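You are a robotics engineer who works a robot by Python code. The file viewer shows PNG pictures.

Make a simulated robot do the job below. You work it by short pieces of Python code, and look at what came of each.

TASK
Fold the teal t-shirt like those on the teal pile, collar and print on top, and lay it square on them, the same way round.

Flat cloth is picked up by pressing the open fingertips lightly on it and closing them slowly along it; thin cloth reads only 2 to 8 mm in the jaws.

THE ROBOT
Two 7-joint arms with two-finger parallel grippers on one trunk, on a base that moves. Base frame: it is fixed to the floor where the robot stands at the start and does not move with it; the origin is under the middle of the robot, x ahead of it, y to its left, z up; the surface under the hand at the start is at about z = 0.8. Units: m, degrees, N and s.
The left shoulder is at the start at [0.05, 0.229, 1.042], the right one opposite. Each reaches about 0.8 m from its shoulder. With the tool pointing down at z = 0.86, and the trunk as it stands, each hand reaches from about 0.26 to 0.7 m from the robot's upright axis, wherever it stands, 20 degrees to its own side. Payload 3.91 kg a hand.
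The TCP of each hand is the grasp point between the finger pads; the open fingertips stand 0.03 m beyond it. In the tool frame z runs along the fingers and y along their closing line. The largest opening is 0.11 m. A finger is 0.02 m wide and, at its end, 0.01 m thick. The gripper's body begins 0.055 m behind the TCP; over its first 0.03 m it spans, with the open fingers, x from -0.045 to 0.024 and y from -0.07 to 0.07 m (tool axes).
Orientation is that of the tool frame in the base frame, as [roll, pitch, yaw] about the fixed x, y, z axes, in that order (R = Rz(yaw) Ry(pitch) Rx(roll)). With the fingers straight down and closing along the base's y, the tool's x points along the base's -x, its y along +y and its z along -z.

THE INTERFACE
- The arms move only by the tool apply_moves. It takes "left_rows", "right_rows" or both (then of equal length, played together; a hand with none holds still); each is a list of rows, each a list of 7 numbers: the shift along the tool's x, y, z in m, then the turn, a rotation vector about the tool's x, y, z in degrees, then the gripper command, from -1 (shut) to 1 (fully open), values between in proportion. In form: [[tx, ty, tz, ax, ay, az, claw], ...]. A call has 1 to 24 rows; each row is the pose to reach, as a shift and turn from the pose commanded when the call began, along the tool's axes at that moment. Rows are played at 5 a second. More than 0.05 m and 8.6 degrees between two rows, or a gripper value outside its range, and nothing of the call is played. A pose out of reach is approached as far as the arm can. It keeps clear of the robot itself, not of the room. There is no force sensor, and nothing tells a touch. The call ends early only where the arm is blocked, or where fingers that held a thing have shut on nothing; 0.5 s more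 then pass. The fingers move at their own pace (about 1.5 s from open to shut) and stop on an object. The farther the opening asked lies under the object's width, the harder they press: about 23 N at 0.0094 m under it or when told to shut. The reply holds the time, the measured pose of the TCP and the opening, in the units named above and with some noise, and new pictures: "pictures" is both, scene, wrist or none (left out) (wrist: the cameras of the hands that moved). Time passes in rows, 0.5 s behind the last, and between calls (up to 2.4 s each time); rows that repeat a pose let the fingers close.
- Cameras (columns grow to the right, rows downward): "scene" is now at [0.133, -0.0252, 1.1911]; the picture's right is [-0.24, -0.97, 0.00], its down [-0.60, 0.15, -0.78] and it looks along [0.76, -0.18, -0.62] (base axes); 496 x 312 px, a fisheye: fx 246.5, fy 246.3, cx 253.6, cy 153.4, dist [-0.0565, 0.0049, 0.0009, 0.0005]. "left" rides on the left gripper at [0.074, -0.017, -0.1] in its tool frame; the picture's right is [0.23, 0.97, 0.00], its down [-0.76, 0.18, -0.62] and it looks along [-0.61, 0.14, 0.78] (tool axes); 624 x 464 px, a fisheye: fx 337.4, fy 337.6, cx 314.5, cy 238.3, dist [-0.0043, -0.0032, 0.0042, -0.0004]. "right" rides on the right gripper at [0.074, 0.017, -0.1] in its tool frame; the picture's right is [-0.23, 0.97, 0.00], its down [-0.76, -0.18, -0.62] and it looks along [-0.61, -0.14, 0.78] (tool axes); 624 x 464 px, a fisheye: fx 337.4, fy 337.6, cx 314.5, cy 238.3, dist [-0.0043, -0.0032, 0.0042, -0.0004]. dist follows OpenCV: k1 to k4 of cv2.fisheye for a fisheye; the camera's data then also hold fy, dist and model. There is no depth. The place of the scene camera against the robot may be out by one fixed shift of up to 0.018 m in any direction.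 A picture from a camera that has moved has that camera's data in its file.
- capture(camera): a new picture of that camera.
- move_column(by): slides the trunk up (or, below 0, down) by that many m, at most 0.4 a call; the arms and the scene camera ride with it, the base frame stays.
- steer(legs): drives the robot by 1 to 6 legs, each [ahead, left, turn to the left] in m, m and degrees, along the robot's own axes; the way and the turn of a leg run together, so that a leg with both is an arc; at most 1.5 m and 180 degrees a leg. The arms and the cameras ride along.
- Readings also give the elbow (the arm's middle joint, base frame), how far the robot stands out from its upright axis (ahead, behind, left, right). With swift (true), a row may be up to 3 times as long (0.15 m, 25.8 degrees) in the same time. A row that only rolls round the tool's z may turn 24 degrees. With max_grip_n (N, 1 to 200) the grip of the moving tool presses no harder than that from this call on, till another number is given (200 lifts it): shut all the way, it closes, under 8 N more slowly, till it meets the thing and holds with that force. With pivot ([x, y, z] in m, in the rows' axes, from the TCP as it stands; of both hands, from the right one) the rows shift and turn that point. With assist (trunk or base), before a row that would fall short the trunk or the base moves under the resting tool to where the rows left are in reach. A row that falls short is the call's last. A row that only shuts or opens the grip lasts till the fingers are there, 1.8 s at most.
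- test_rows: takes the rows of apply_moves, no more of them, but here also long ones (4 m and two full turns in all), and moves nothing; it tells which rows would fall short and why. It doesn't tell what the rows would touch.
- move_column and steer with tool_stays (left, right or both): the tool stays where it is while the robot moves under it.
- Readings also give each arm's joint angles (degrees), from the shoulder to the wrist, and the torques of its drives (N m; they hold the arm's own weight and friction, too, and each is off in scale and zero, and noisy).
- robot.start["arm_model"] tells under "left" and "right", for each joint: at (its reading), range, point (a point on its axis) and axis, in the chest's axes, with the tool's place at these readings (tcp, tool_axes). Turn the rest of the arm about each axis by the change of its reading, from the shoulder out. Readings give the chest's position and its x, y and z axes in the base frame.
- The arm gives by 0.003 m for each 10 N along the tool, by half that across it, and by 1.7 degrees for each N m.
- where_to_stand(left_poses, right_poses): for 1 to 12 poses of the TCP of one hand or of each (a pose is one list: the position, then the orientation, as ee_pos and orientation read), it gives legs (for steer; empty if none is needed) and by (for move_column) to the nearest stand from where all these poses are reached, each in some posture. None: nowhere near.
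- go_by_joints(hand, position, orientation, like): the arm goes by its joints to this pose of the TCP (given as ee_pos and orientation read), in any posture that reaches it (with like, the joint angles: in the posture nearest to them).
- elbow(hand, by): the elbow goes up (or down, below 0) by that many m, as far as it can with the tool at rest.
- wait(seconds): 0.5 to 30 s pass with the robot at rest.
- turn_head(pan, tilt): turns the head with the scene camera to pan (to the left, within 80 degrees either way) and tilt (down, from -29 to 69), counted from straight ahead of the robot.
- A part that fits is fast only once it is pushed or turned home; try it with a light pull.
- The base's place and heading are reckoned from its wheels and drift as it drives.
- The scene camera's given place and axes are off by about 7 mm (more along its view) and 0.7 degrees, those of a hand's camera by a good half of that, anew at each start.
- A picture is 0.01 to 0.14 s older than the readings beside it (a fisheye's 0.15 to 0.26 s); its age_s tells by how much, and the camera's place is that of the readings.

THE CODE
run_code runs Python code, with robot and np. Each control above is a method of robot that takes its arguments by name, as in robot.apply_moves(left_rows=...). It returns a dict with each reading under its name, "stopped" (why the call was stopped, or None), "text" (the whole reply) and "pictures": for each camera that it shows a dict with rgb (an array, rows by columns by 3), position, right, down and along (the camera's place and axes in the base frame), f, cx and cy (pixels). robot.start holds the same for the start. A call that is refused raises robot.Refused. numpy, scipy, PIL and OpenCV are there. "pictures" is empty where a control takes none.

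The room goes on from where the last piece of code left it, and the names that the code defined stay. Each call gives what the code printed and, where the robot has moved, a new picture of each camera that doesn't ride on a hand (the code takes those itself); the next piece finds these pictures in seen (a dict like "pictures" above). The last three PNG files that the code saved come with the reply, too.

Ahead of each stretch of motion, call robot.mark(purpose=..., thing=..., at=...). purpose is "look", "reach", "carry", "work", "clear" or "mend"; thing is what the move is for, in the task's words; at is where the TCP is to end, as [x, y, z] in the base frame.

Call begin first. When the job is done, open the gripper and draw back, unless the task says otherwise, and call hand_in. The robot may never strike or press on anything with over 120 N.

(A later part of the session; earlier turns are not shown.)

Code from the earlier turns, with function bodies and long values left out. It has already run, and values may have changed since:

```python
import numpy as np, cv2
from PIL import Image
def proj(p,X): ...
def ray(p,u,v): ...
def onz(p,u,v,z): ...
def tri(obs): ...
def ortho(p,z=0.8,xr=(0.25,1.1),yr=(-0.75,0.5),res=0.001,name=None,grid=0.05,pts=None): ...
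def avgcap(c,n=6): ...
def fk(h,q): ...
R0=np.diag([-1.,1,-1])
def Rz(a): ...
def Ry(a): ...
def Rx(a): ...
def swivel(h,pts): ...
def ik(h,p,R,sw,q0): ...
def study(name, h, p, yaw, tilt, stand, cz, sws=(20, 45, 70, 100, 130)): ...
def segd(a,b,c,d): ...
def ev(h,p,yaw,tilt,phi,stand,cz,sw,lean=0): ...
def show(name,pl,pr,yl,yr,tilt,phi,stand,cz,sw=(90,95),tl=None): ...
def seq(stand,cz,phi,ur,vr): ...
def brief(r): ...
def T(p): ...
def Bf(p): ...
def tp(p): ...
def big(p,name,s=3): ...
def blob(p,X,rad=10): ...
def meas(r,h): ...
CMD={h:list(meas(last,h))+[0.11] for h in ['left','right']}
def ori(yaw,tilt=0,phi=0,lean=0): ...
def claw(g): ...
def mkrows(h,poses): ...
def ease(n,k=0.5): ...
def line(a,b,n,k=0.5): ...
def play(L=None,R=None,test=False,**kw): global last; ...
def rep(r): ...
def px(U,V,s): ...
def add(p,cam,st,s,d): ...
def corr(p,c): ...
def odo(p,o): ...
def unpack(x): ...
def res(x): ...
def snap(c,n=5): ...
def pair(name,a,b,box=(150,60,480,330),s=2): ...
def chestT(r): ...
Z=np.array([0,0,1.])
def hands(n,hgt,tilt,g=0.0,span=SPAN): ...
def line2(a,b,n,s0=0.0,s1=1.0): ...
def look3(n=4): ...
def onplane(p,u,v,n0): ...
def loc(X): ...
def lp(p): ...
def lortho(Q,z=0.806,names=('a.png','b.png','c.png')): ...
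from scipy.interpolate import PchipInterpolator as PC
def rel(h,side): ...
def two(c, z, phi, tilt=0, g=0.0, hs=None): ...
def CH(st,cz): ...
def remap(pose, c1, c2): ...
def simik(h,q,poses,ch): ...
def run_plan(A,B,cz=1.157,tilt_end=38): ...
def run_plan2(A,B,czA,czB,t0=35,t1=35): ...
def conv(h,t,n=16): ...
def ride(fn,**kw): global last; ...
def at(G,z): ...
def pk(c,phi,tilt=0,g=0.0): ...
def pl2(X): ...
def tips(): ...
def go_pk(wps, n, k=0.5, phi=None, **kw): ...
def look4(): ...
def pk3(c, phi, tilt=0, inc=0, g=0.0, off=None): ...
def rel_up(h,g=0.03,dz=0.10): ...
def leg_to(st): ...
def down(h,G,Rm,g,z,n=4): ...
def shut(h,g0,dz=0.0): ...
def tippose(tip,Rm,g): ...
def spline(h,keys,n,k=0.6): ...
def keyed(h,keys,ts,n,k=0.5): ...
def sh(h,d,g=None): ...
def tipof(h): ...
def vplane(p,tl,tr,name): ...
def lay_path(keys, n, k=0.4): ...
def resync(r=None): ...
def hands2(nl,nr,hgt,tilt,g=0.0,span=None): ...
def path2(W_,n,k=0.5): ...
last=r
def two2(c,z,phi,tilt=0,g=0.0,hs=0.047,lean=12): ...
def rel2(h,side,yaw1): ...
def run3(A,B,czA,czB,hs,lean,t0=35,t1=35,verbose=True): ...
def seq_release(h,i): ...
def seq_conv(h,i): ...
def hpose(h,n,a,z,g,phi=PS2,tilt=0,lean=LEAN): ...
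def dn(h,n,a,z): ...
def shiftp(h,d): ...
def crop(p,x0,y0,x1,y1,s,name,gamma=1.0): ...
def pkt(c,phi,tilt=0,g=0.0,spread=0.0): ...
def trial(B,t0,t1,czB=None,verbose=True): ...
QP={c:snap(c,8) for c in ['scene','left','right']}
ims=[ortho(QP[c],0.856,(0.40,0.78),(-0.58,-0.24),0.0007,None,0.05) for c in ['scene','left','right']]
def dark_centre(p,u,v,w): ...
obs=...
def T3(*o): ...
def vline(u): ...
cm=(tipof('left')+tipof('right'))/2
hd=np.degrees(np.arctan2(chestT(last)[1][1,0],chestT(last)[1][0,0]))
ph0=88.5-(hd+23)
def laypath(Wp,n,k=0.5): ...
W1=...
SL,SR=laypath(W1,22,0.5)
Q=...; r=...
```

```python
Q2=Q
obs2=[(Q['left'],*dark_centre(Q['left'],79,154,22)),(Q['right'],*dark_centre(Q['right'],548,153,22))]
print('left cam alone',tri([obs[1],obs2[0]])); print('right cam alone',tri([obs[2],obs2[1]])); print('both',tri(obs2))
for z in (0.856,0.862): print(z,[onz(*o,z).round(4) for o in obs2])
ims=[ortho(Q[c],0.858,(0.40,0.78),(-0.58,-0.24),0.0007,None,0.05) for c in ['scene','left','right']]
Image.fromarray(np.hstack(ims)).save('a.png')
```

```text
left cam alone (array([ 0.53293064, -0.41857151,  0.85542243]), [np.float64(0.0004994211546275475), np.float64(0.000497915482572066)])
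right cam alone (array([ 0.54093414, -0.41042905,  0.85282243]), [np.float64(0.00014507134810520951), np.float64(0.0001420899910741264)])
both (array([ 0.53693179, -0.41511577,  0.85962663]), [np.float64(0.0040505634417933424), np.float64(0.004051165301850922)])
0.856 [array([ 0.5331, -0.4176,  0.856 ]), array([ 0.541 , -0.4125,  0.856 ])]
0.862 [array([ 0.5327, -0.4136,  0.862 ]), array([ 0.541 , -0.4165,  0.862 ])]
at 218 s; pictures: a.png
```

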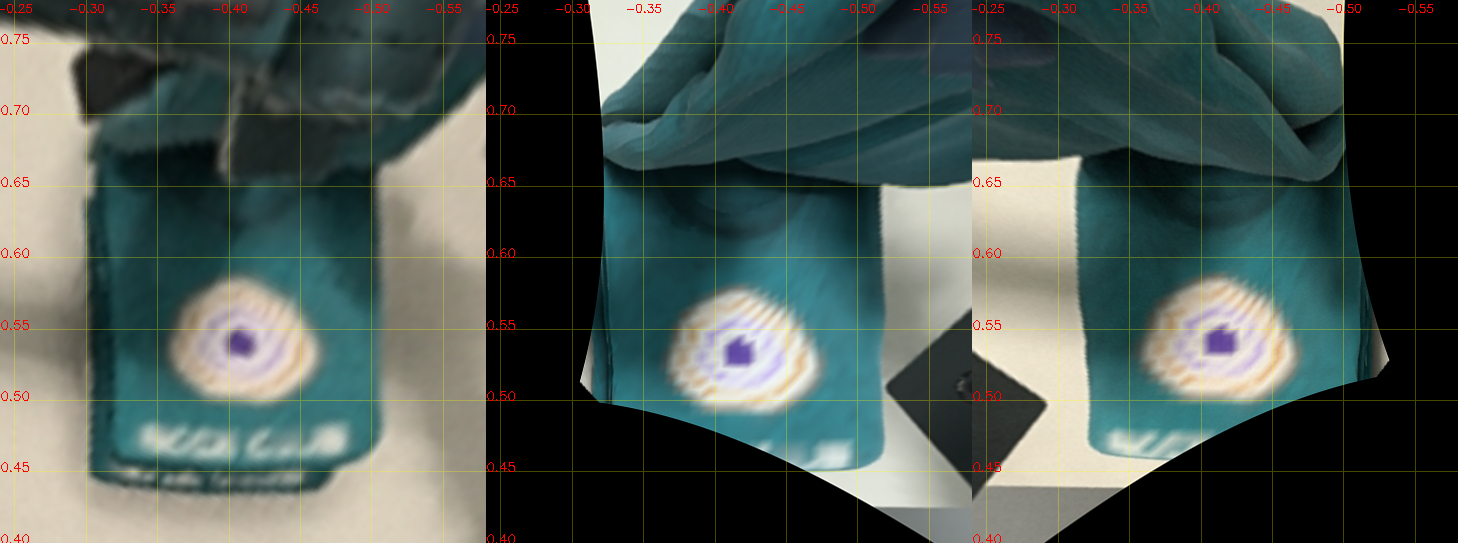

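```python
W2=[[0.62,vline(0.62),1.0,87.6,43],[0.575,vline(0.575),0.96,87.6,45],[0.53,vline(0.53),0.917,87.6,48],[0.503,vline(0.503),0.890,87.6,50],[0.488,vline(0.488),0.880,87.6,50]]
SL,SR=laypath(W2,16,0.6)
for h,S in (('left',SL),('right',SR)):
    o=simik(h,last[h+'_joint angles'],S,chestT(last)); print(h,o[-1][0].round(0),max(x[3] for x in o).round(4),min(x[1][1] for x in o).round(3))
r=play(SL,SR,test=True)
if 'every row' in r['text']:
    r=play(SL,SR); Q=look3()
```

```text
left [  53.   -4. -101.   80.    5.  -92.   27.] 0.0002 -0.062
right [  41.   53.  -74.   99. -135.   21.  115.] 0.0002 -0.612
every row is in reach
stopped: None t 221.3 chest [0.0618, -0.1236, 1.2749]
left [ 0.4622 -0.3645  0.8938] dp [ 0.7  0.6 -1.9] dR [-0.2 -0.6  0.3] gap 0.0066 elbow [ 0.426 -0.062  1.087] 
   q [53.1, -4.5, -100.8, 79.1, 4.5, -91.9, 27.3] tau [9.96, -4.34, 3.55, 3.11, -0.55, -0.19, -0.05]
right [ 0.4692 -0.4679  0.9011] dp [-0.4  1.3 -1. ] dR [-0.  -0.3  0.1] gap 0.0072 elbow [ 0.062 -0.61   1.122] 
   q [39.7, 52.5, -72.3, 99.2, -134.8, 21.3, 113.7] tau [10.07, 5.88, 8.71, 3.43, -0.18, -1.09, -0.01]
at 221 s; pictures: scene, a.png, b.png, c.png
```

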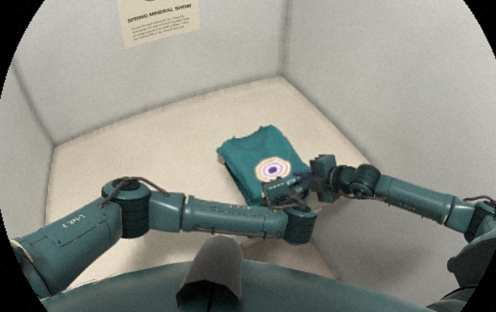

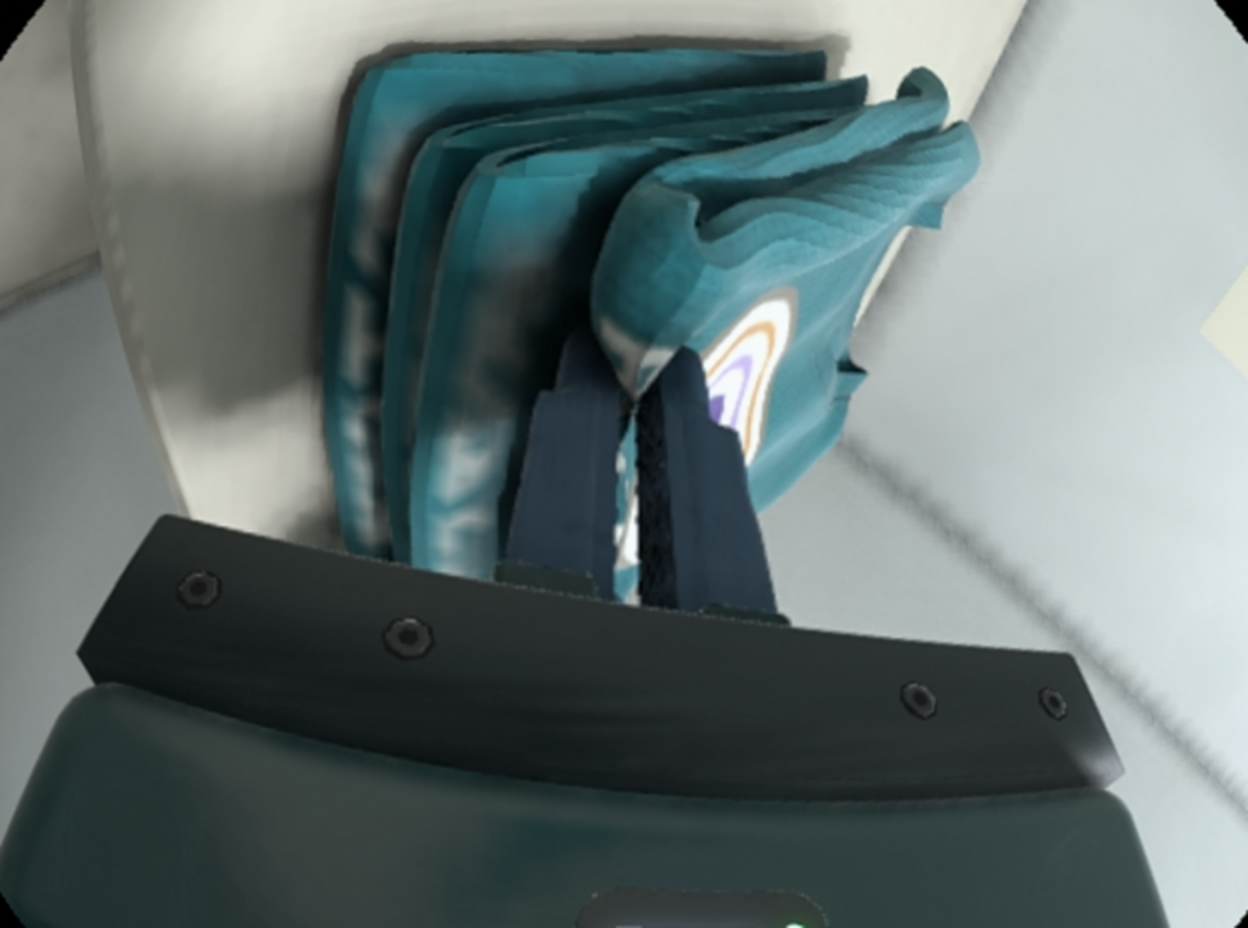

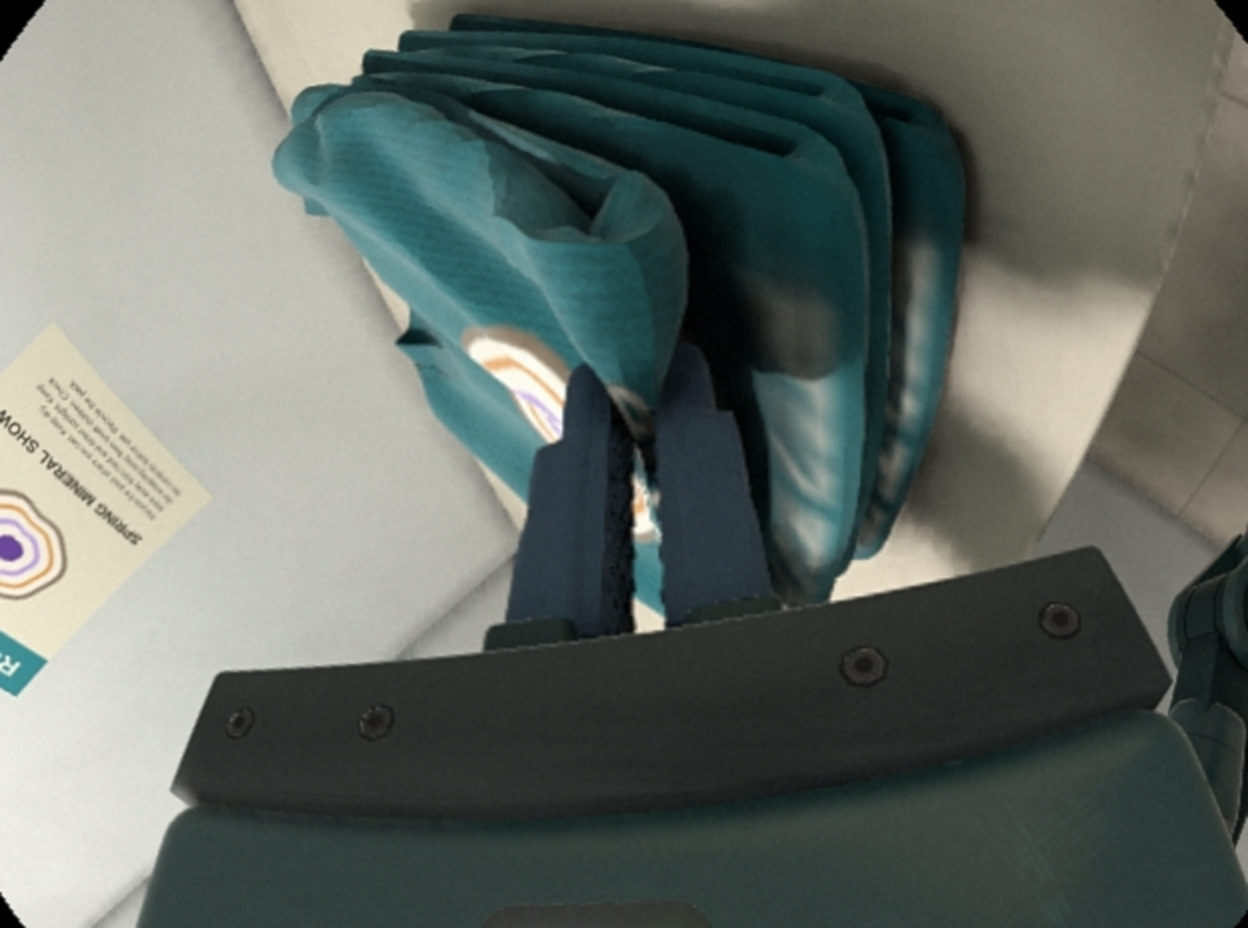

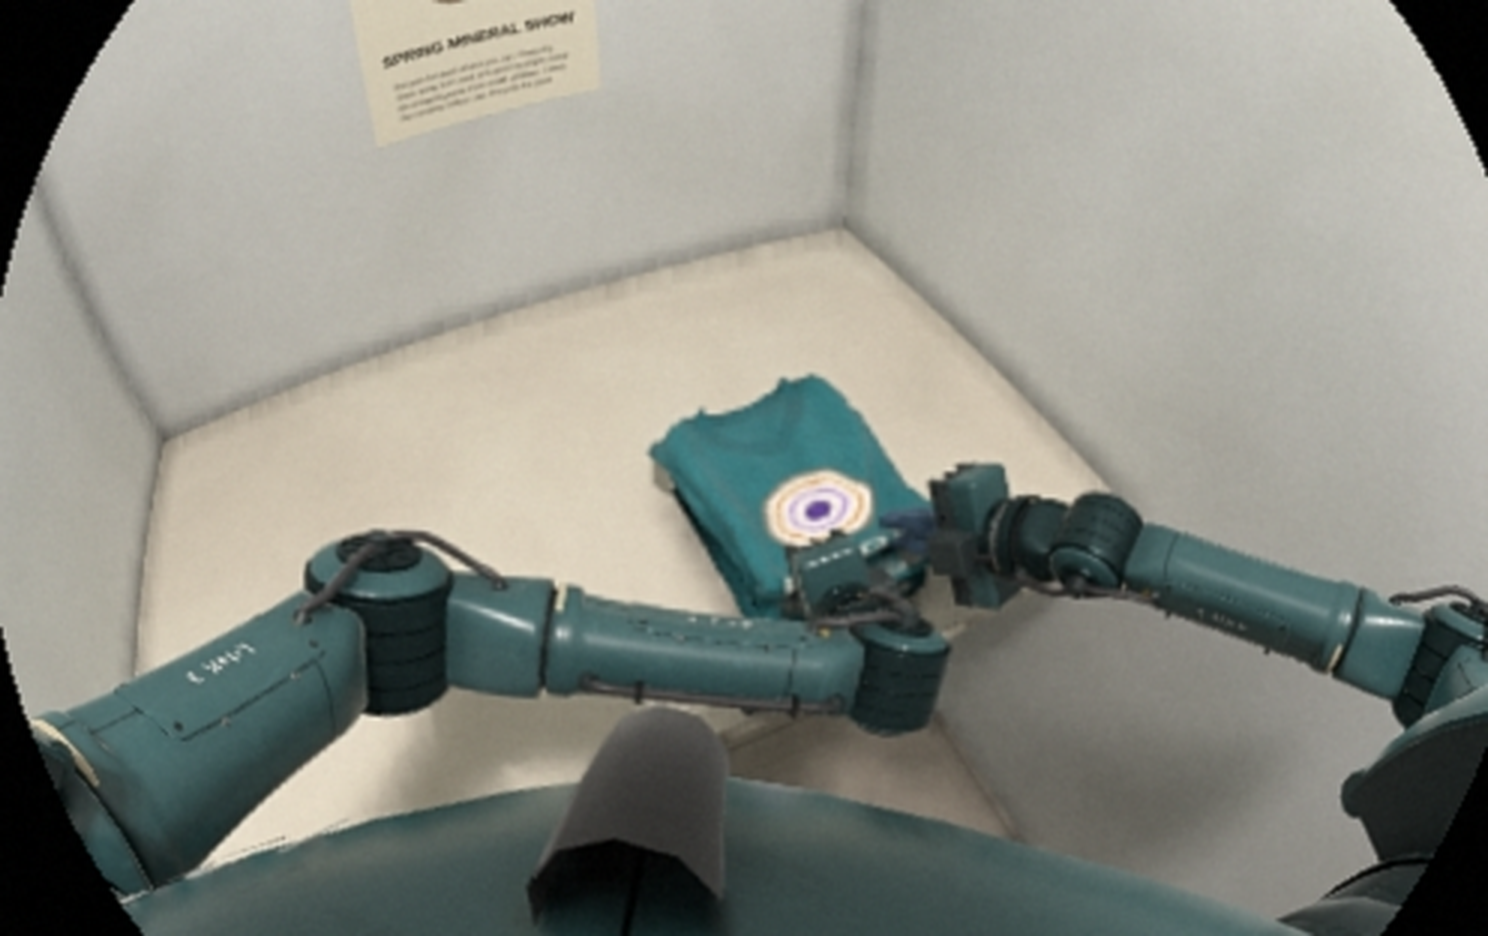

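```python
Q3={c:snap(c,8) for c in ['scene','left','right']}
def T4(Qq,*o): 
    X,e=tri([(Qq[c],*px(U,V,s)) for c,U,V,s in o]); return X.round(3),np.round(e,4)
print('collar pt left',T4(Q3,('left',940,226,2),('right',398,344,2),('scene',703,409,3)))
print('collar pt right',T4(Q3,('left',866,373,2),('right',306,213,2),('scene',783,379,3)))
print('hem left corner',T4(Q3,('left',922,68,2),('scene',651,452,3)))
print('print',T4(Q3,('left',718,412,2),('scene',819,510,3)))
ims=[ortho(QP['scene'],0.856,(0.40,0.78),(-0.58,-0.24),0.0007,None,0.05),ortho(Q3['scene'],0.876,(0.40,0.78),(-0.58,-0.24),0.0007,None,0.05)]
Image.fromarray(np.hstack(ims)).save('a.png')
crop(Q3['scene'],205,115,325,220,9,'b.png',0.8)
crop(Q3['left'],300,10,520,270,4,'c.png',0.8)
```

```text
collar pt left (array([ 0.704, -0.366,  0.886]), array([0.0045, 0.0012, 0.0039]))
collar pt right (array([ 0.702, -0.457,  0.894]), array([0.0045, 0.0023, 0.0036]))
hem left corner (array([ 0.714, -0.306,  0.84 ]), array([0.0022, 0.0022]))
print (array([ 0.54 , -0.41 ,  0.881]), array([0.0018, 0.0018]))
at 221 s; pictures: a.png, b.png, c.png
```

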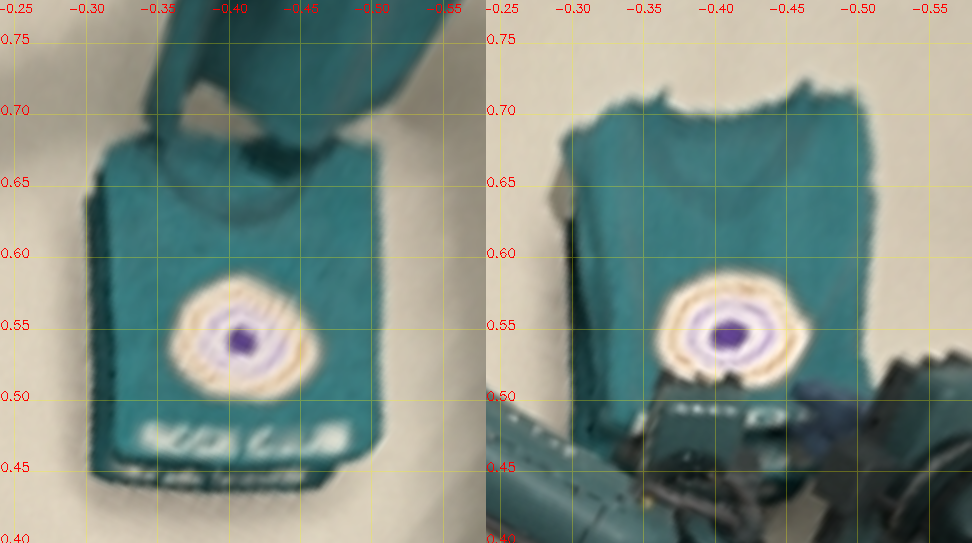

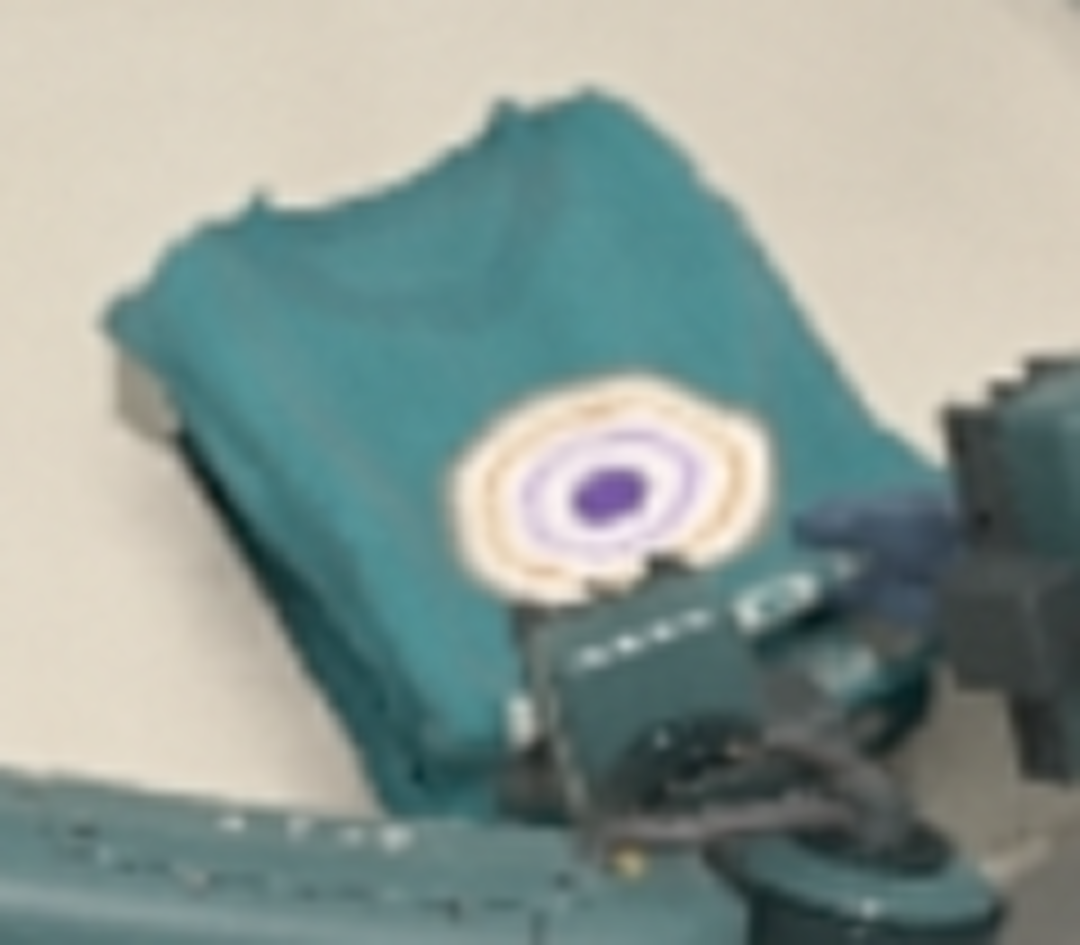

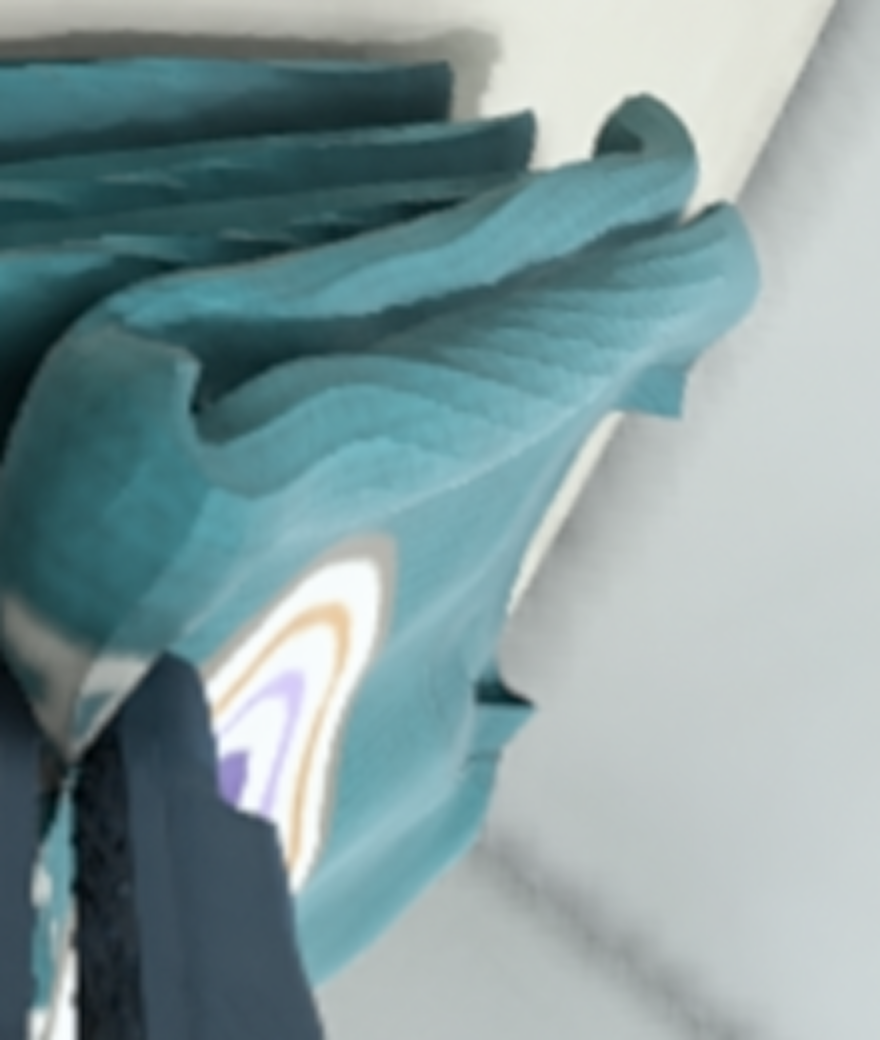

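```python
W3=[[0.488,vline(0.488),0.880,87.6,50],[0.481,vline(0.481),0.8785,87.6,50],[0.473,vline(0.473),0.877,87.6,50]]
SL,SR=laypath(W3,4,0.6)
r=play(SL,SR)
Q4={c:snap(c,6) for c in ['scene','left','right']}
big(Q4['left'],'a.png',2); big(Q4['right'],'b.png',2)
ims=[ortho(QP['scene'],0.856,(0.40,0.78),(-0.58,-0.24),0.0007,None,0.05),ortho(Q4['scene'],0.878,(0.40,0.78),(-0.58,-0.24),0.0007,None,0.05)]
Image.fromarray(np.hstack(ims)).save('c.png')
```

```text
stopped: None t 222.5 chest [0.0614, -0.1234, 1.2753]
left [ 0.4472 -0.3649  0.8914] dp [ 0.7  0.6 -1.3] dR [-0.1 -0.8  0.3] gap 0.0067 elbow [ 0.419 -0.066  1.083] 
   q [52.0, -5.7, -101.5, 79.2, 3.6, -93.4, 28.1] tau [7.99, -4.47, 3.13, 3.22, -0.11, 0.0, -0.05]
right [ 0.4542 -0.4687  0.8981] dp [-0.4  0.9 -1. ] dR [-0.  -0.3  0.1] gap 0.0072 elbow [ 0.05  -0.612  1.125] 
   q [38.2, 54.6, -72.4, 101.2, -137.4, 20.2, 115.9] tau [9.51, 5.45, 8.67, 3.39, -0.21, -1.01, -0.02]
at 223 s; pictures: scene, a.png, b.png, c.png
```

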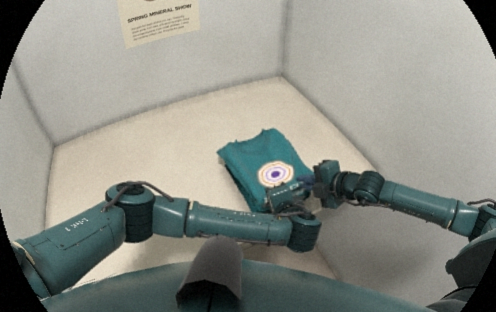

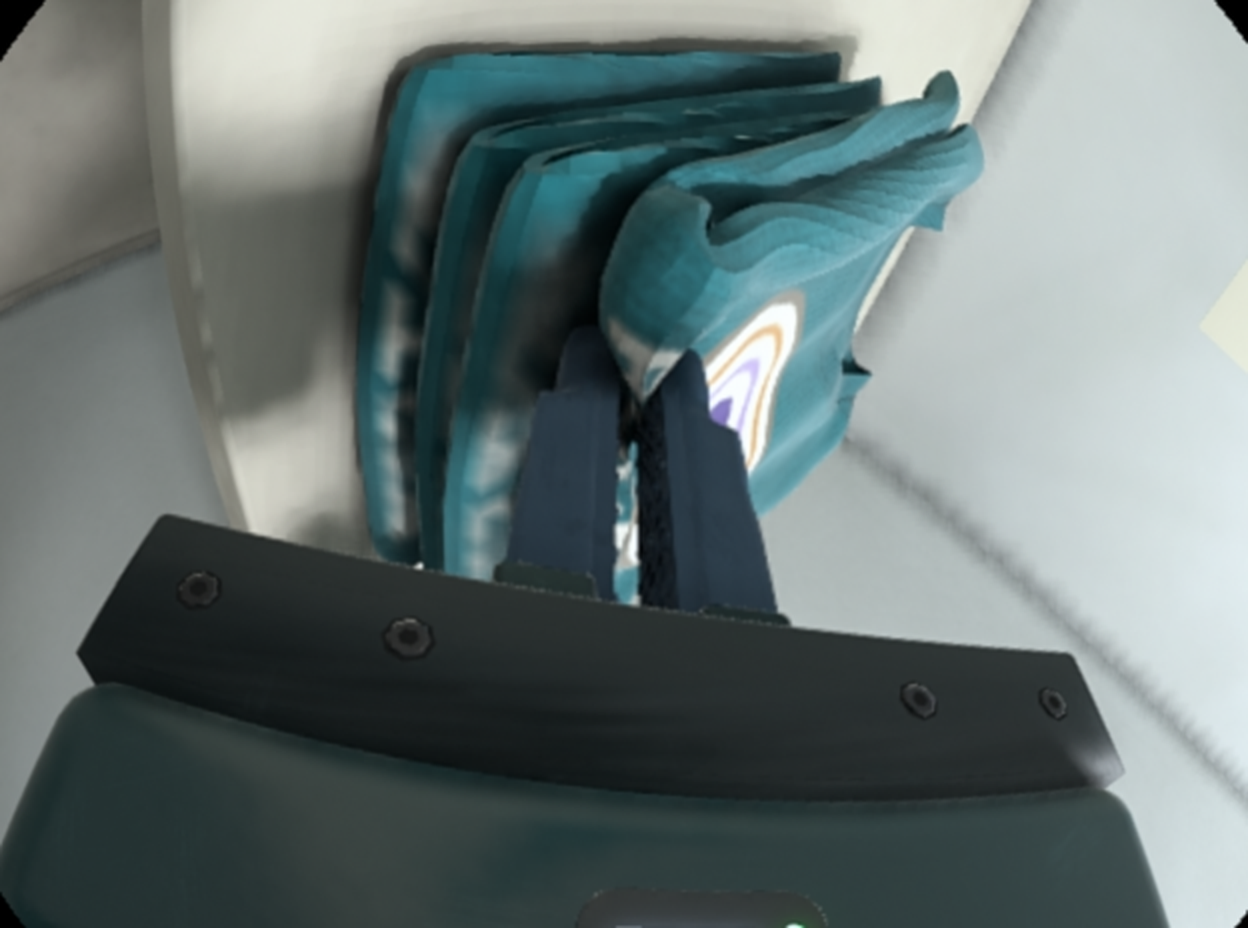

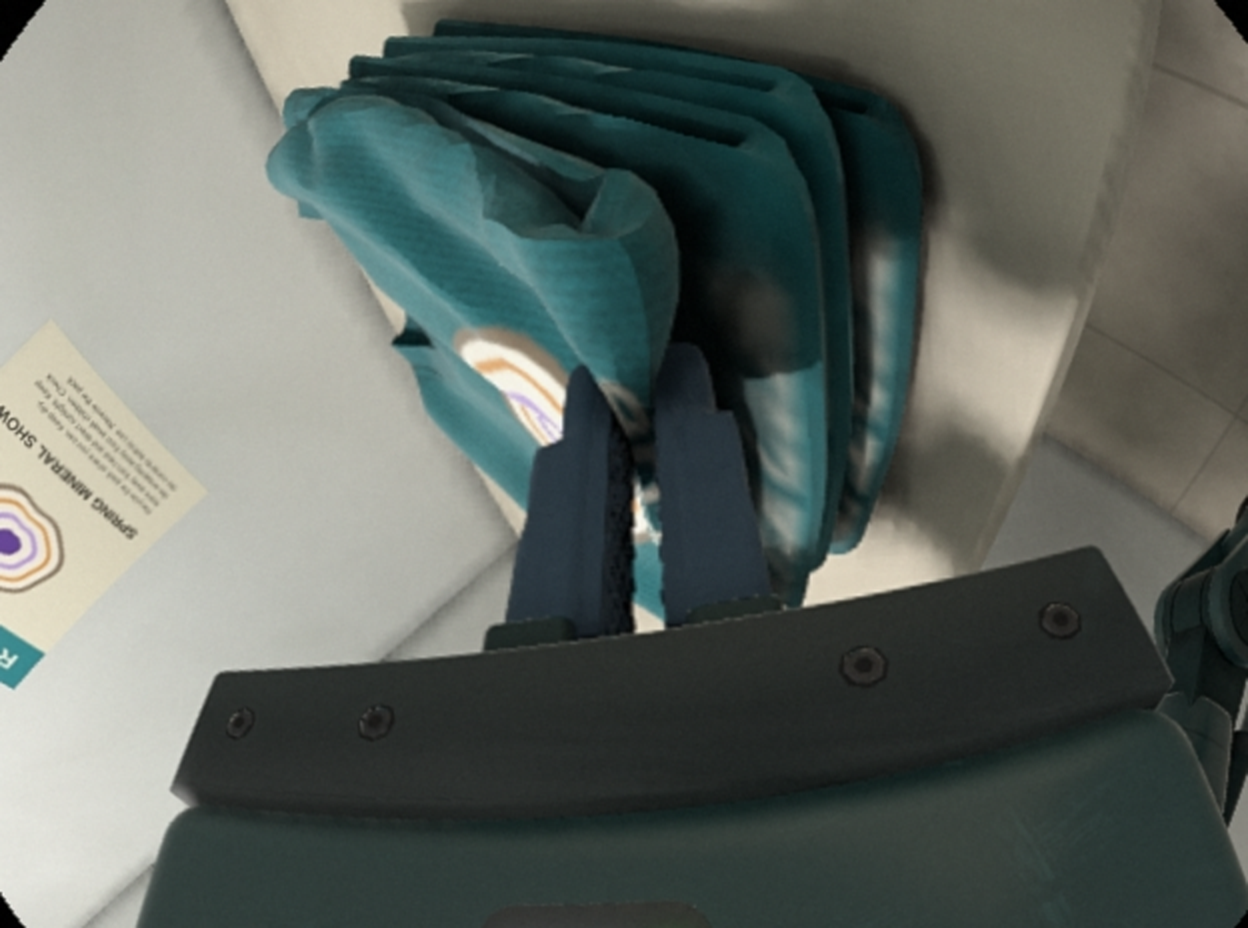

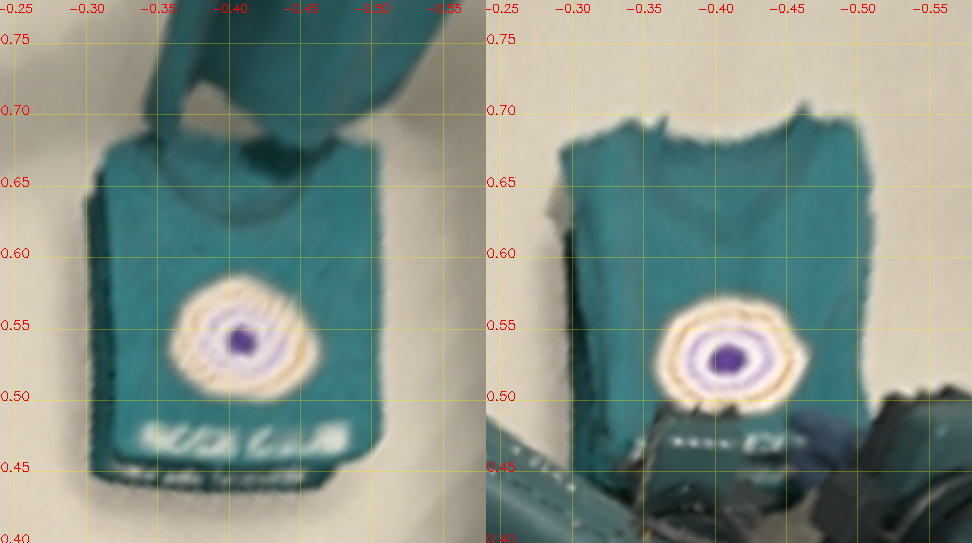

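```python
aa=np.array([np.sin(np.radians(88.6)),np.cos(np.radians(88.6)),0]); upv=np.cos(np.radians(50))*aa+np.sin(np.radians(50))*Z
def rel3(h):
    p,Rm,_=CMD[h]; out=[]
    for g,k in [(0.014,0.003),(0.022,0.006),(0.027,0.008),(0.027,0.0082)]: out.append((p+k*upv,Rm,g))
    p1=out[-1][0]
    for dn_,dz in [(0.005,0.001),(0.014,0.004),(0.025,0.009),(0.036,0.017),(0.045,0.028),(0.050,0.040)]: out.append((p1-dn_*aa+dz*Z,Rm,0.027))
    return out
SL=rel3('left'); SR=rel3('right')
for h,S in (('left',SL),('right',SR)):
    o=simik(h,last[h+'_joint angles'],S,chestT(last)); print(h,o[-1][0].round(0),max(x[3] for x in o).round(4),min(x[1][1] for x in o).round(3))
r=play(SL,SR,test=True)
if 'every row' in r['text']:
    robot.mark(purpose='clear',thing='folded teal t-shirt',at=list(map(float,Bf(SL[-1][0]))))
    r=play(SL,SR); Q=look3()
```

```text
left [  53.   -8. -100.   88.    6. -104.   27.] 0.0002 -0.079
right [  36.   65.  -69.  115. -139.   24.  121.] 0.0002 -0.628
every row is in reach
stopped: None t 225.0 chest [0.0618, -0.1235, 1.2758]
left [ 0.4015 -0.3655  0.9362] dp [-0.3  1.  -2.7] dR [ 0.2 -0.6  0. ] gap 0.0272 elbow [ 0.415 -0.08   1.091] 
   q [53.2, -8.4, -100.4, 87.7, 5.3, -104.3, 27.6] tau [9.09, -5.6, 4.38, 2.62, -0.88, -0.25, 0.01]
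right [ 0.4092 -0.4697  0.9438] dp [-0.7  1.  -1.5] dR [-0.4 -0.7  0.1] gap 0.0273 elbow [ 0.006 -0.627  1.159] 
   q [34.9, 65.0, -68.5, 115.1, -141.0, 23.0, 121.8] tau [8.63, 6.34, 7.6, 3.1, -0.11, -1.25, -0.11]
at 225 s; pictures: scene, a.png, b.png, c.png
```

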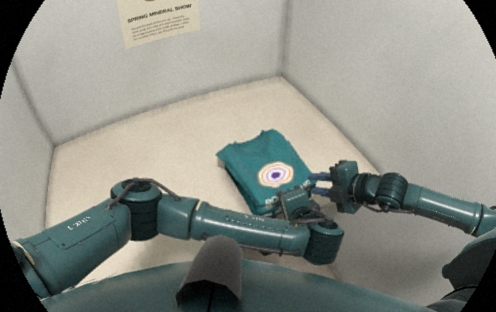

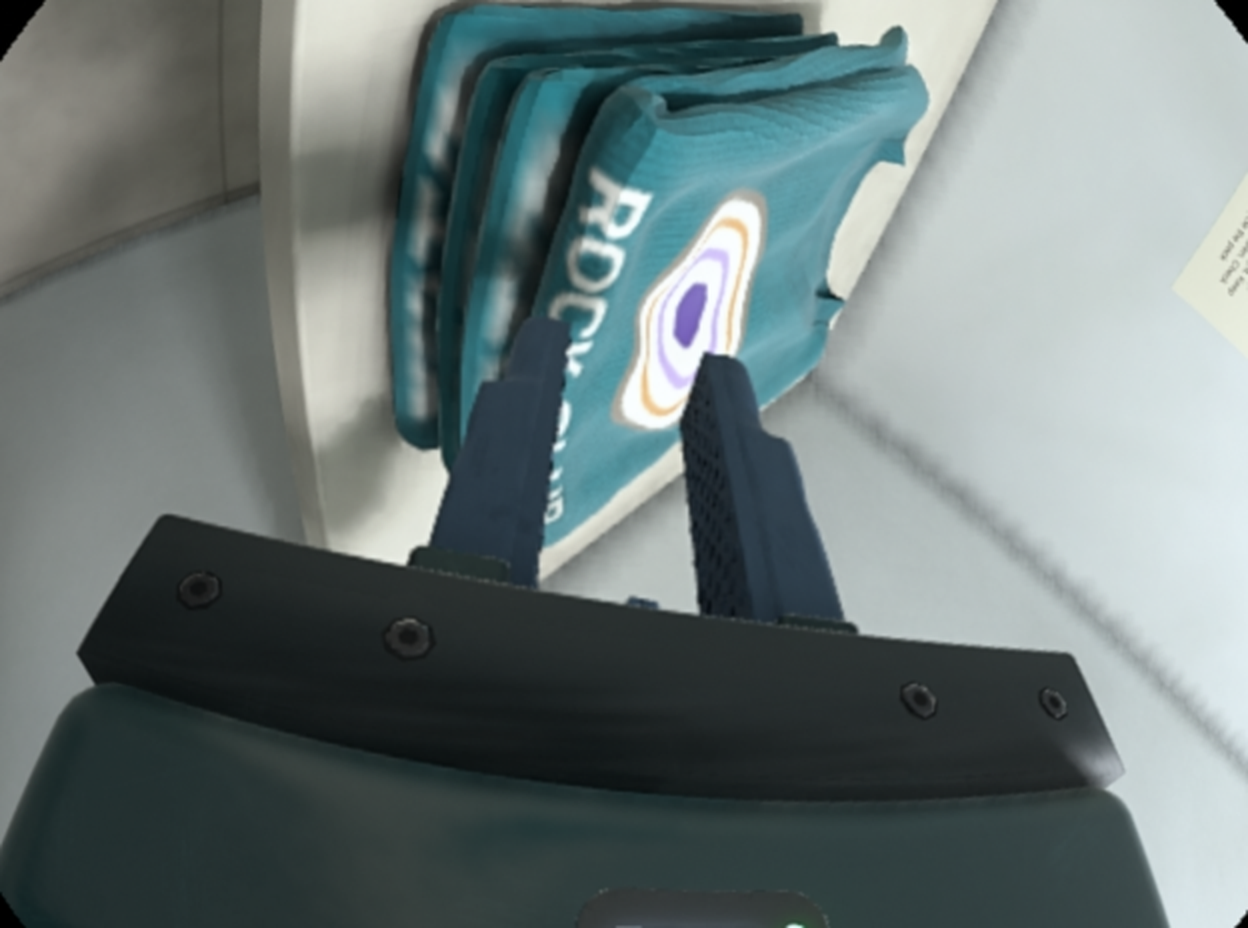

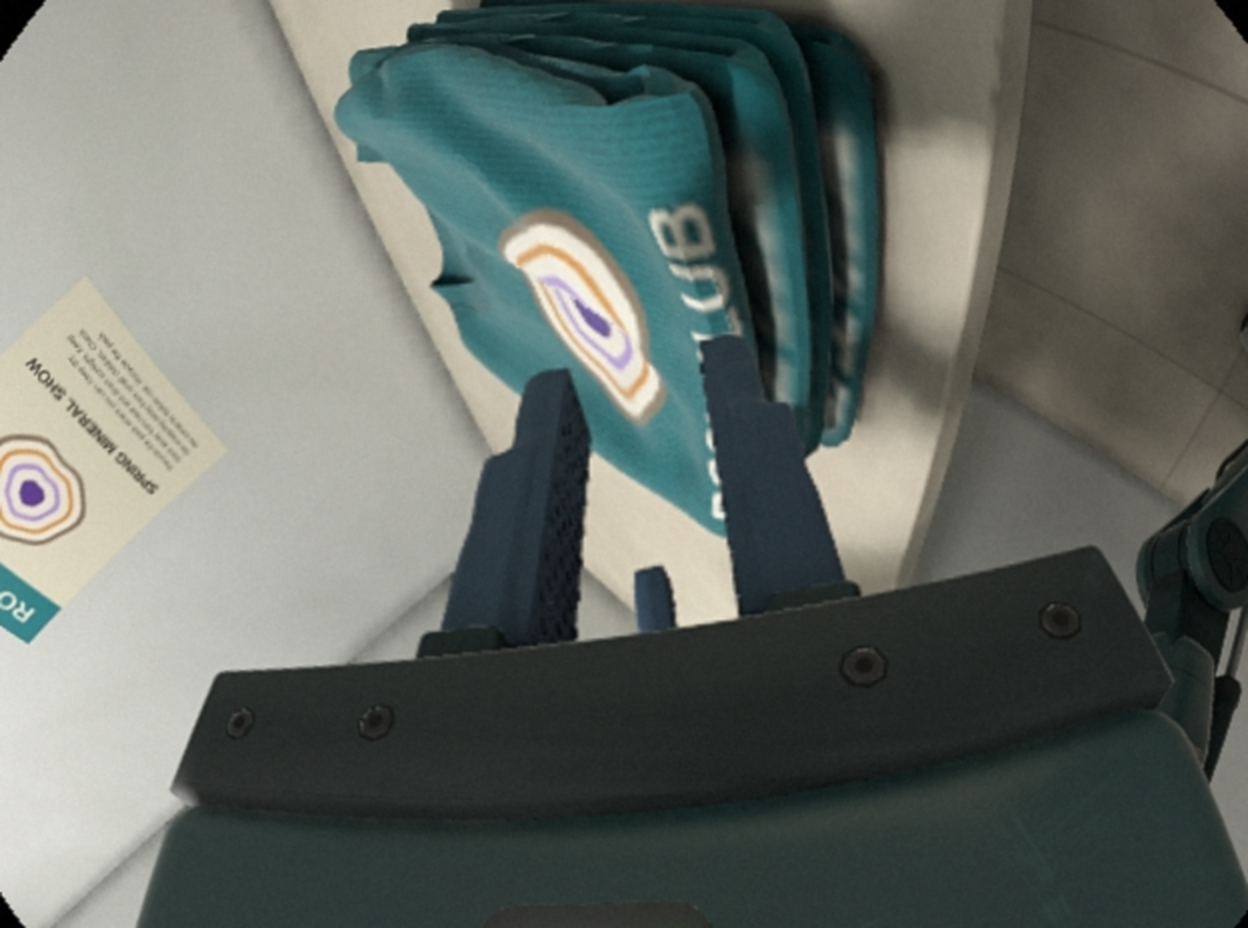

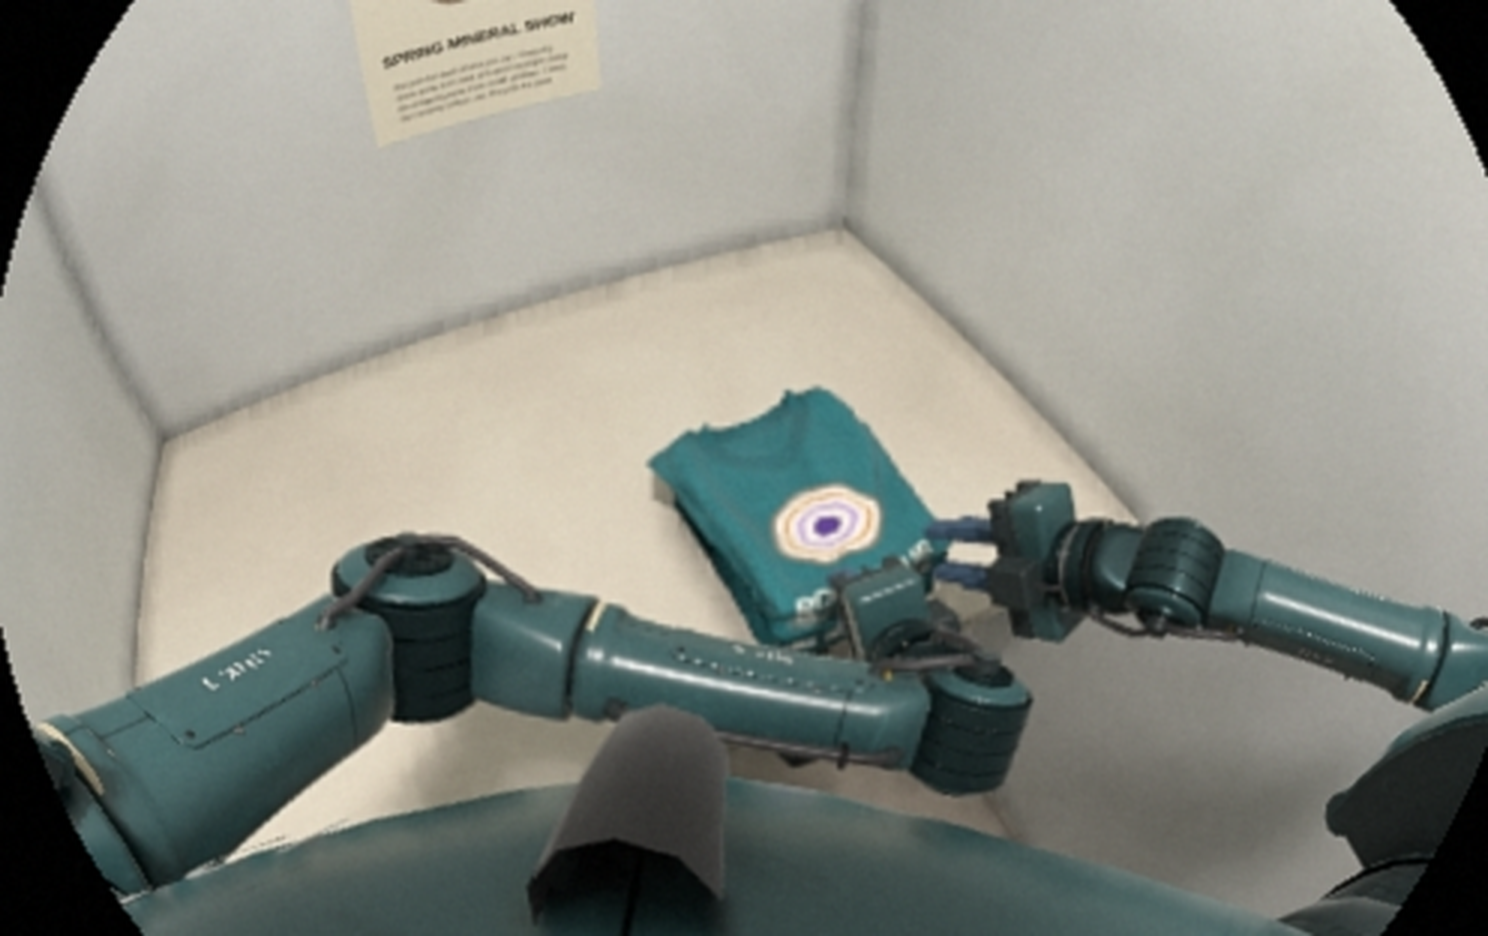

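```python
def endpose(h,tip,tilt,phi):
    sg,yaw=(-1,0) if h=='left' else (1,-180)
    return tippose(tip,Rz(-phi)@Rx(tilt)@Ry(sg*12)@Rz(yaw)@R0,0.09)
EL=endpose('left',(0.50,-0.20,1.01),25,86); ER=endpose('right',(0.47,-0.50,1.07),35,80)
SL=line(CMD['left'],EL,10,0.7); SR=line(CMD['right'],ER,10,0.7)
for h,S in (('left',SL),('right',SR)):
    o=simik(h,last[h+'_joint angles'],S,chestT(last)); print(h,o[-1][0].round(0),max(x[3] for x in o).round(4),min(x[1][1] for x in o).round(3),max(x[1][1] for x in o).round(3))
r=play(SL,SR,test=True)
ok=min(x[1][1] for x in o)>-0.655
if 'every row' in r['text'] and ok:
    robot.mark(purpose='clear',thing='folded teal t-shirt',at=list(map(float,Bf(SL[-1][0]))))
    r=play(SL,SR); Q=look3(8)
```

```text
left [  58.   32.  -72.  127.   39. -103.   16.] 0.0 -0.071 0.118
right [ 69.  62. -69. 107. -91.  59.  93.] 0.0 -0.645 -0.63
every row is in reach
stopped: None t 227.4 chest [0.0617, -0.1234, 1.2755]
left [ 0.4859 -0.1935  1.0358] dp [-1.3  1.2 -0.8] dR [ 0.  -0.6 -0.2] gap 0.0898 elbow [0.495 0.118 1.134] 
   q [57.6, 32.1, -72.9, 127.1, 38.2, -102.9, 16.0] tau [10.02, -0.59, 4.67, 2.18, -0.6, 0.04, 0.02]
right [ 0.4518 -0.5083  1.093 ] dp [-2.7  0.8 -1. ] dR [-0.  -0.6  0. ] gap 0.0898 elbow [ 0.063 -0.645  1.221] 
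   q [67.4, 62.5, -67.8, 108.0, -91.4, 58.4, 93.2] tau [11.39, 3.22, 10.03, 1.47, -0.08, -0.99, 0.0]
at 227 s; pictures: scene, a.png, b.png, c.png
```

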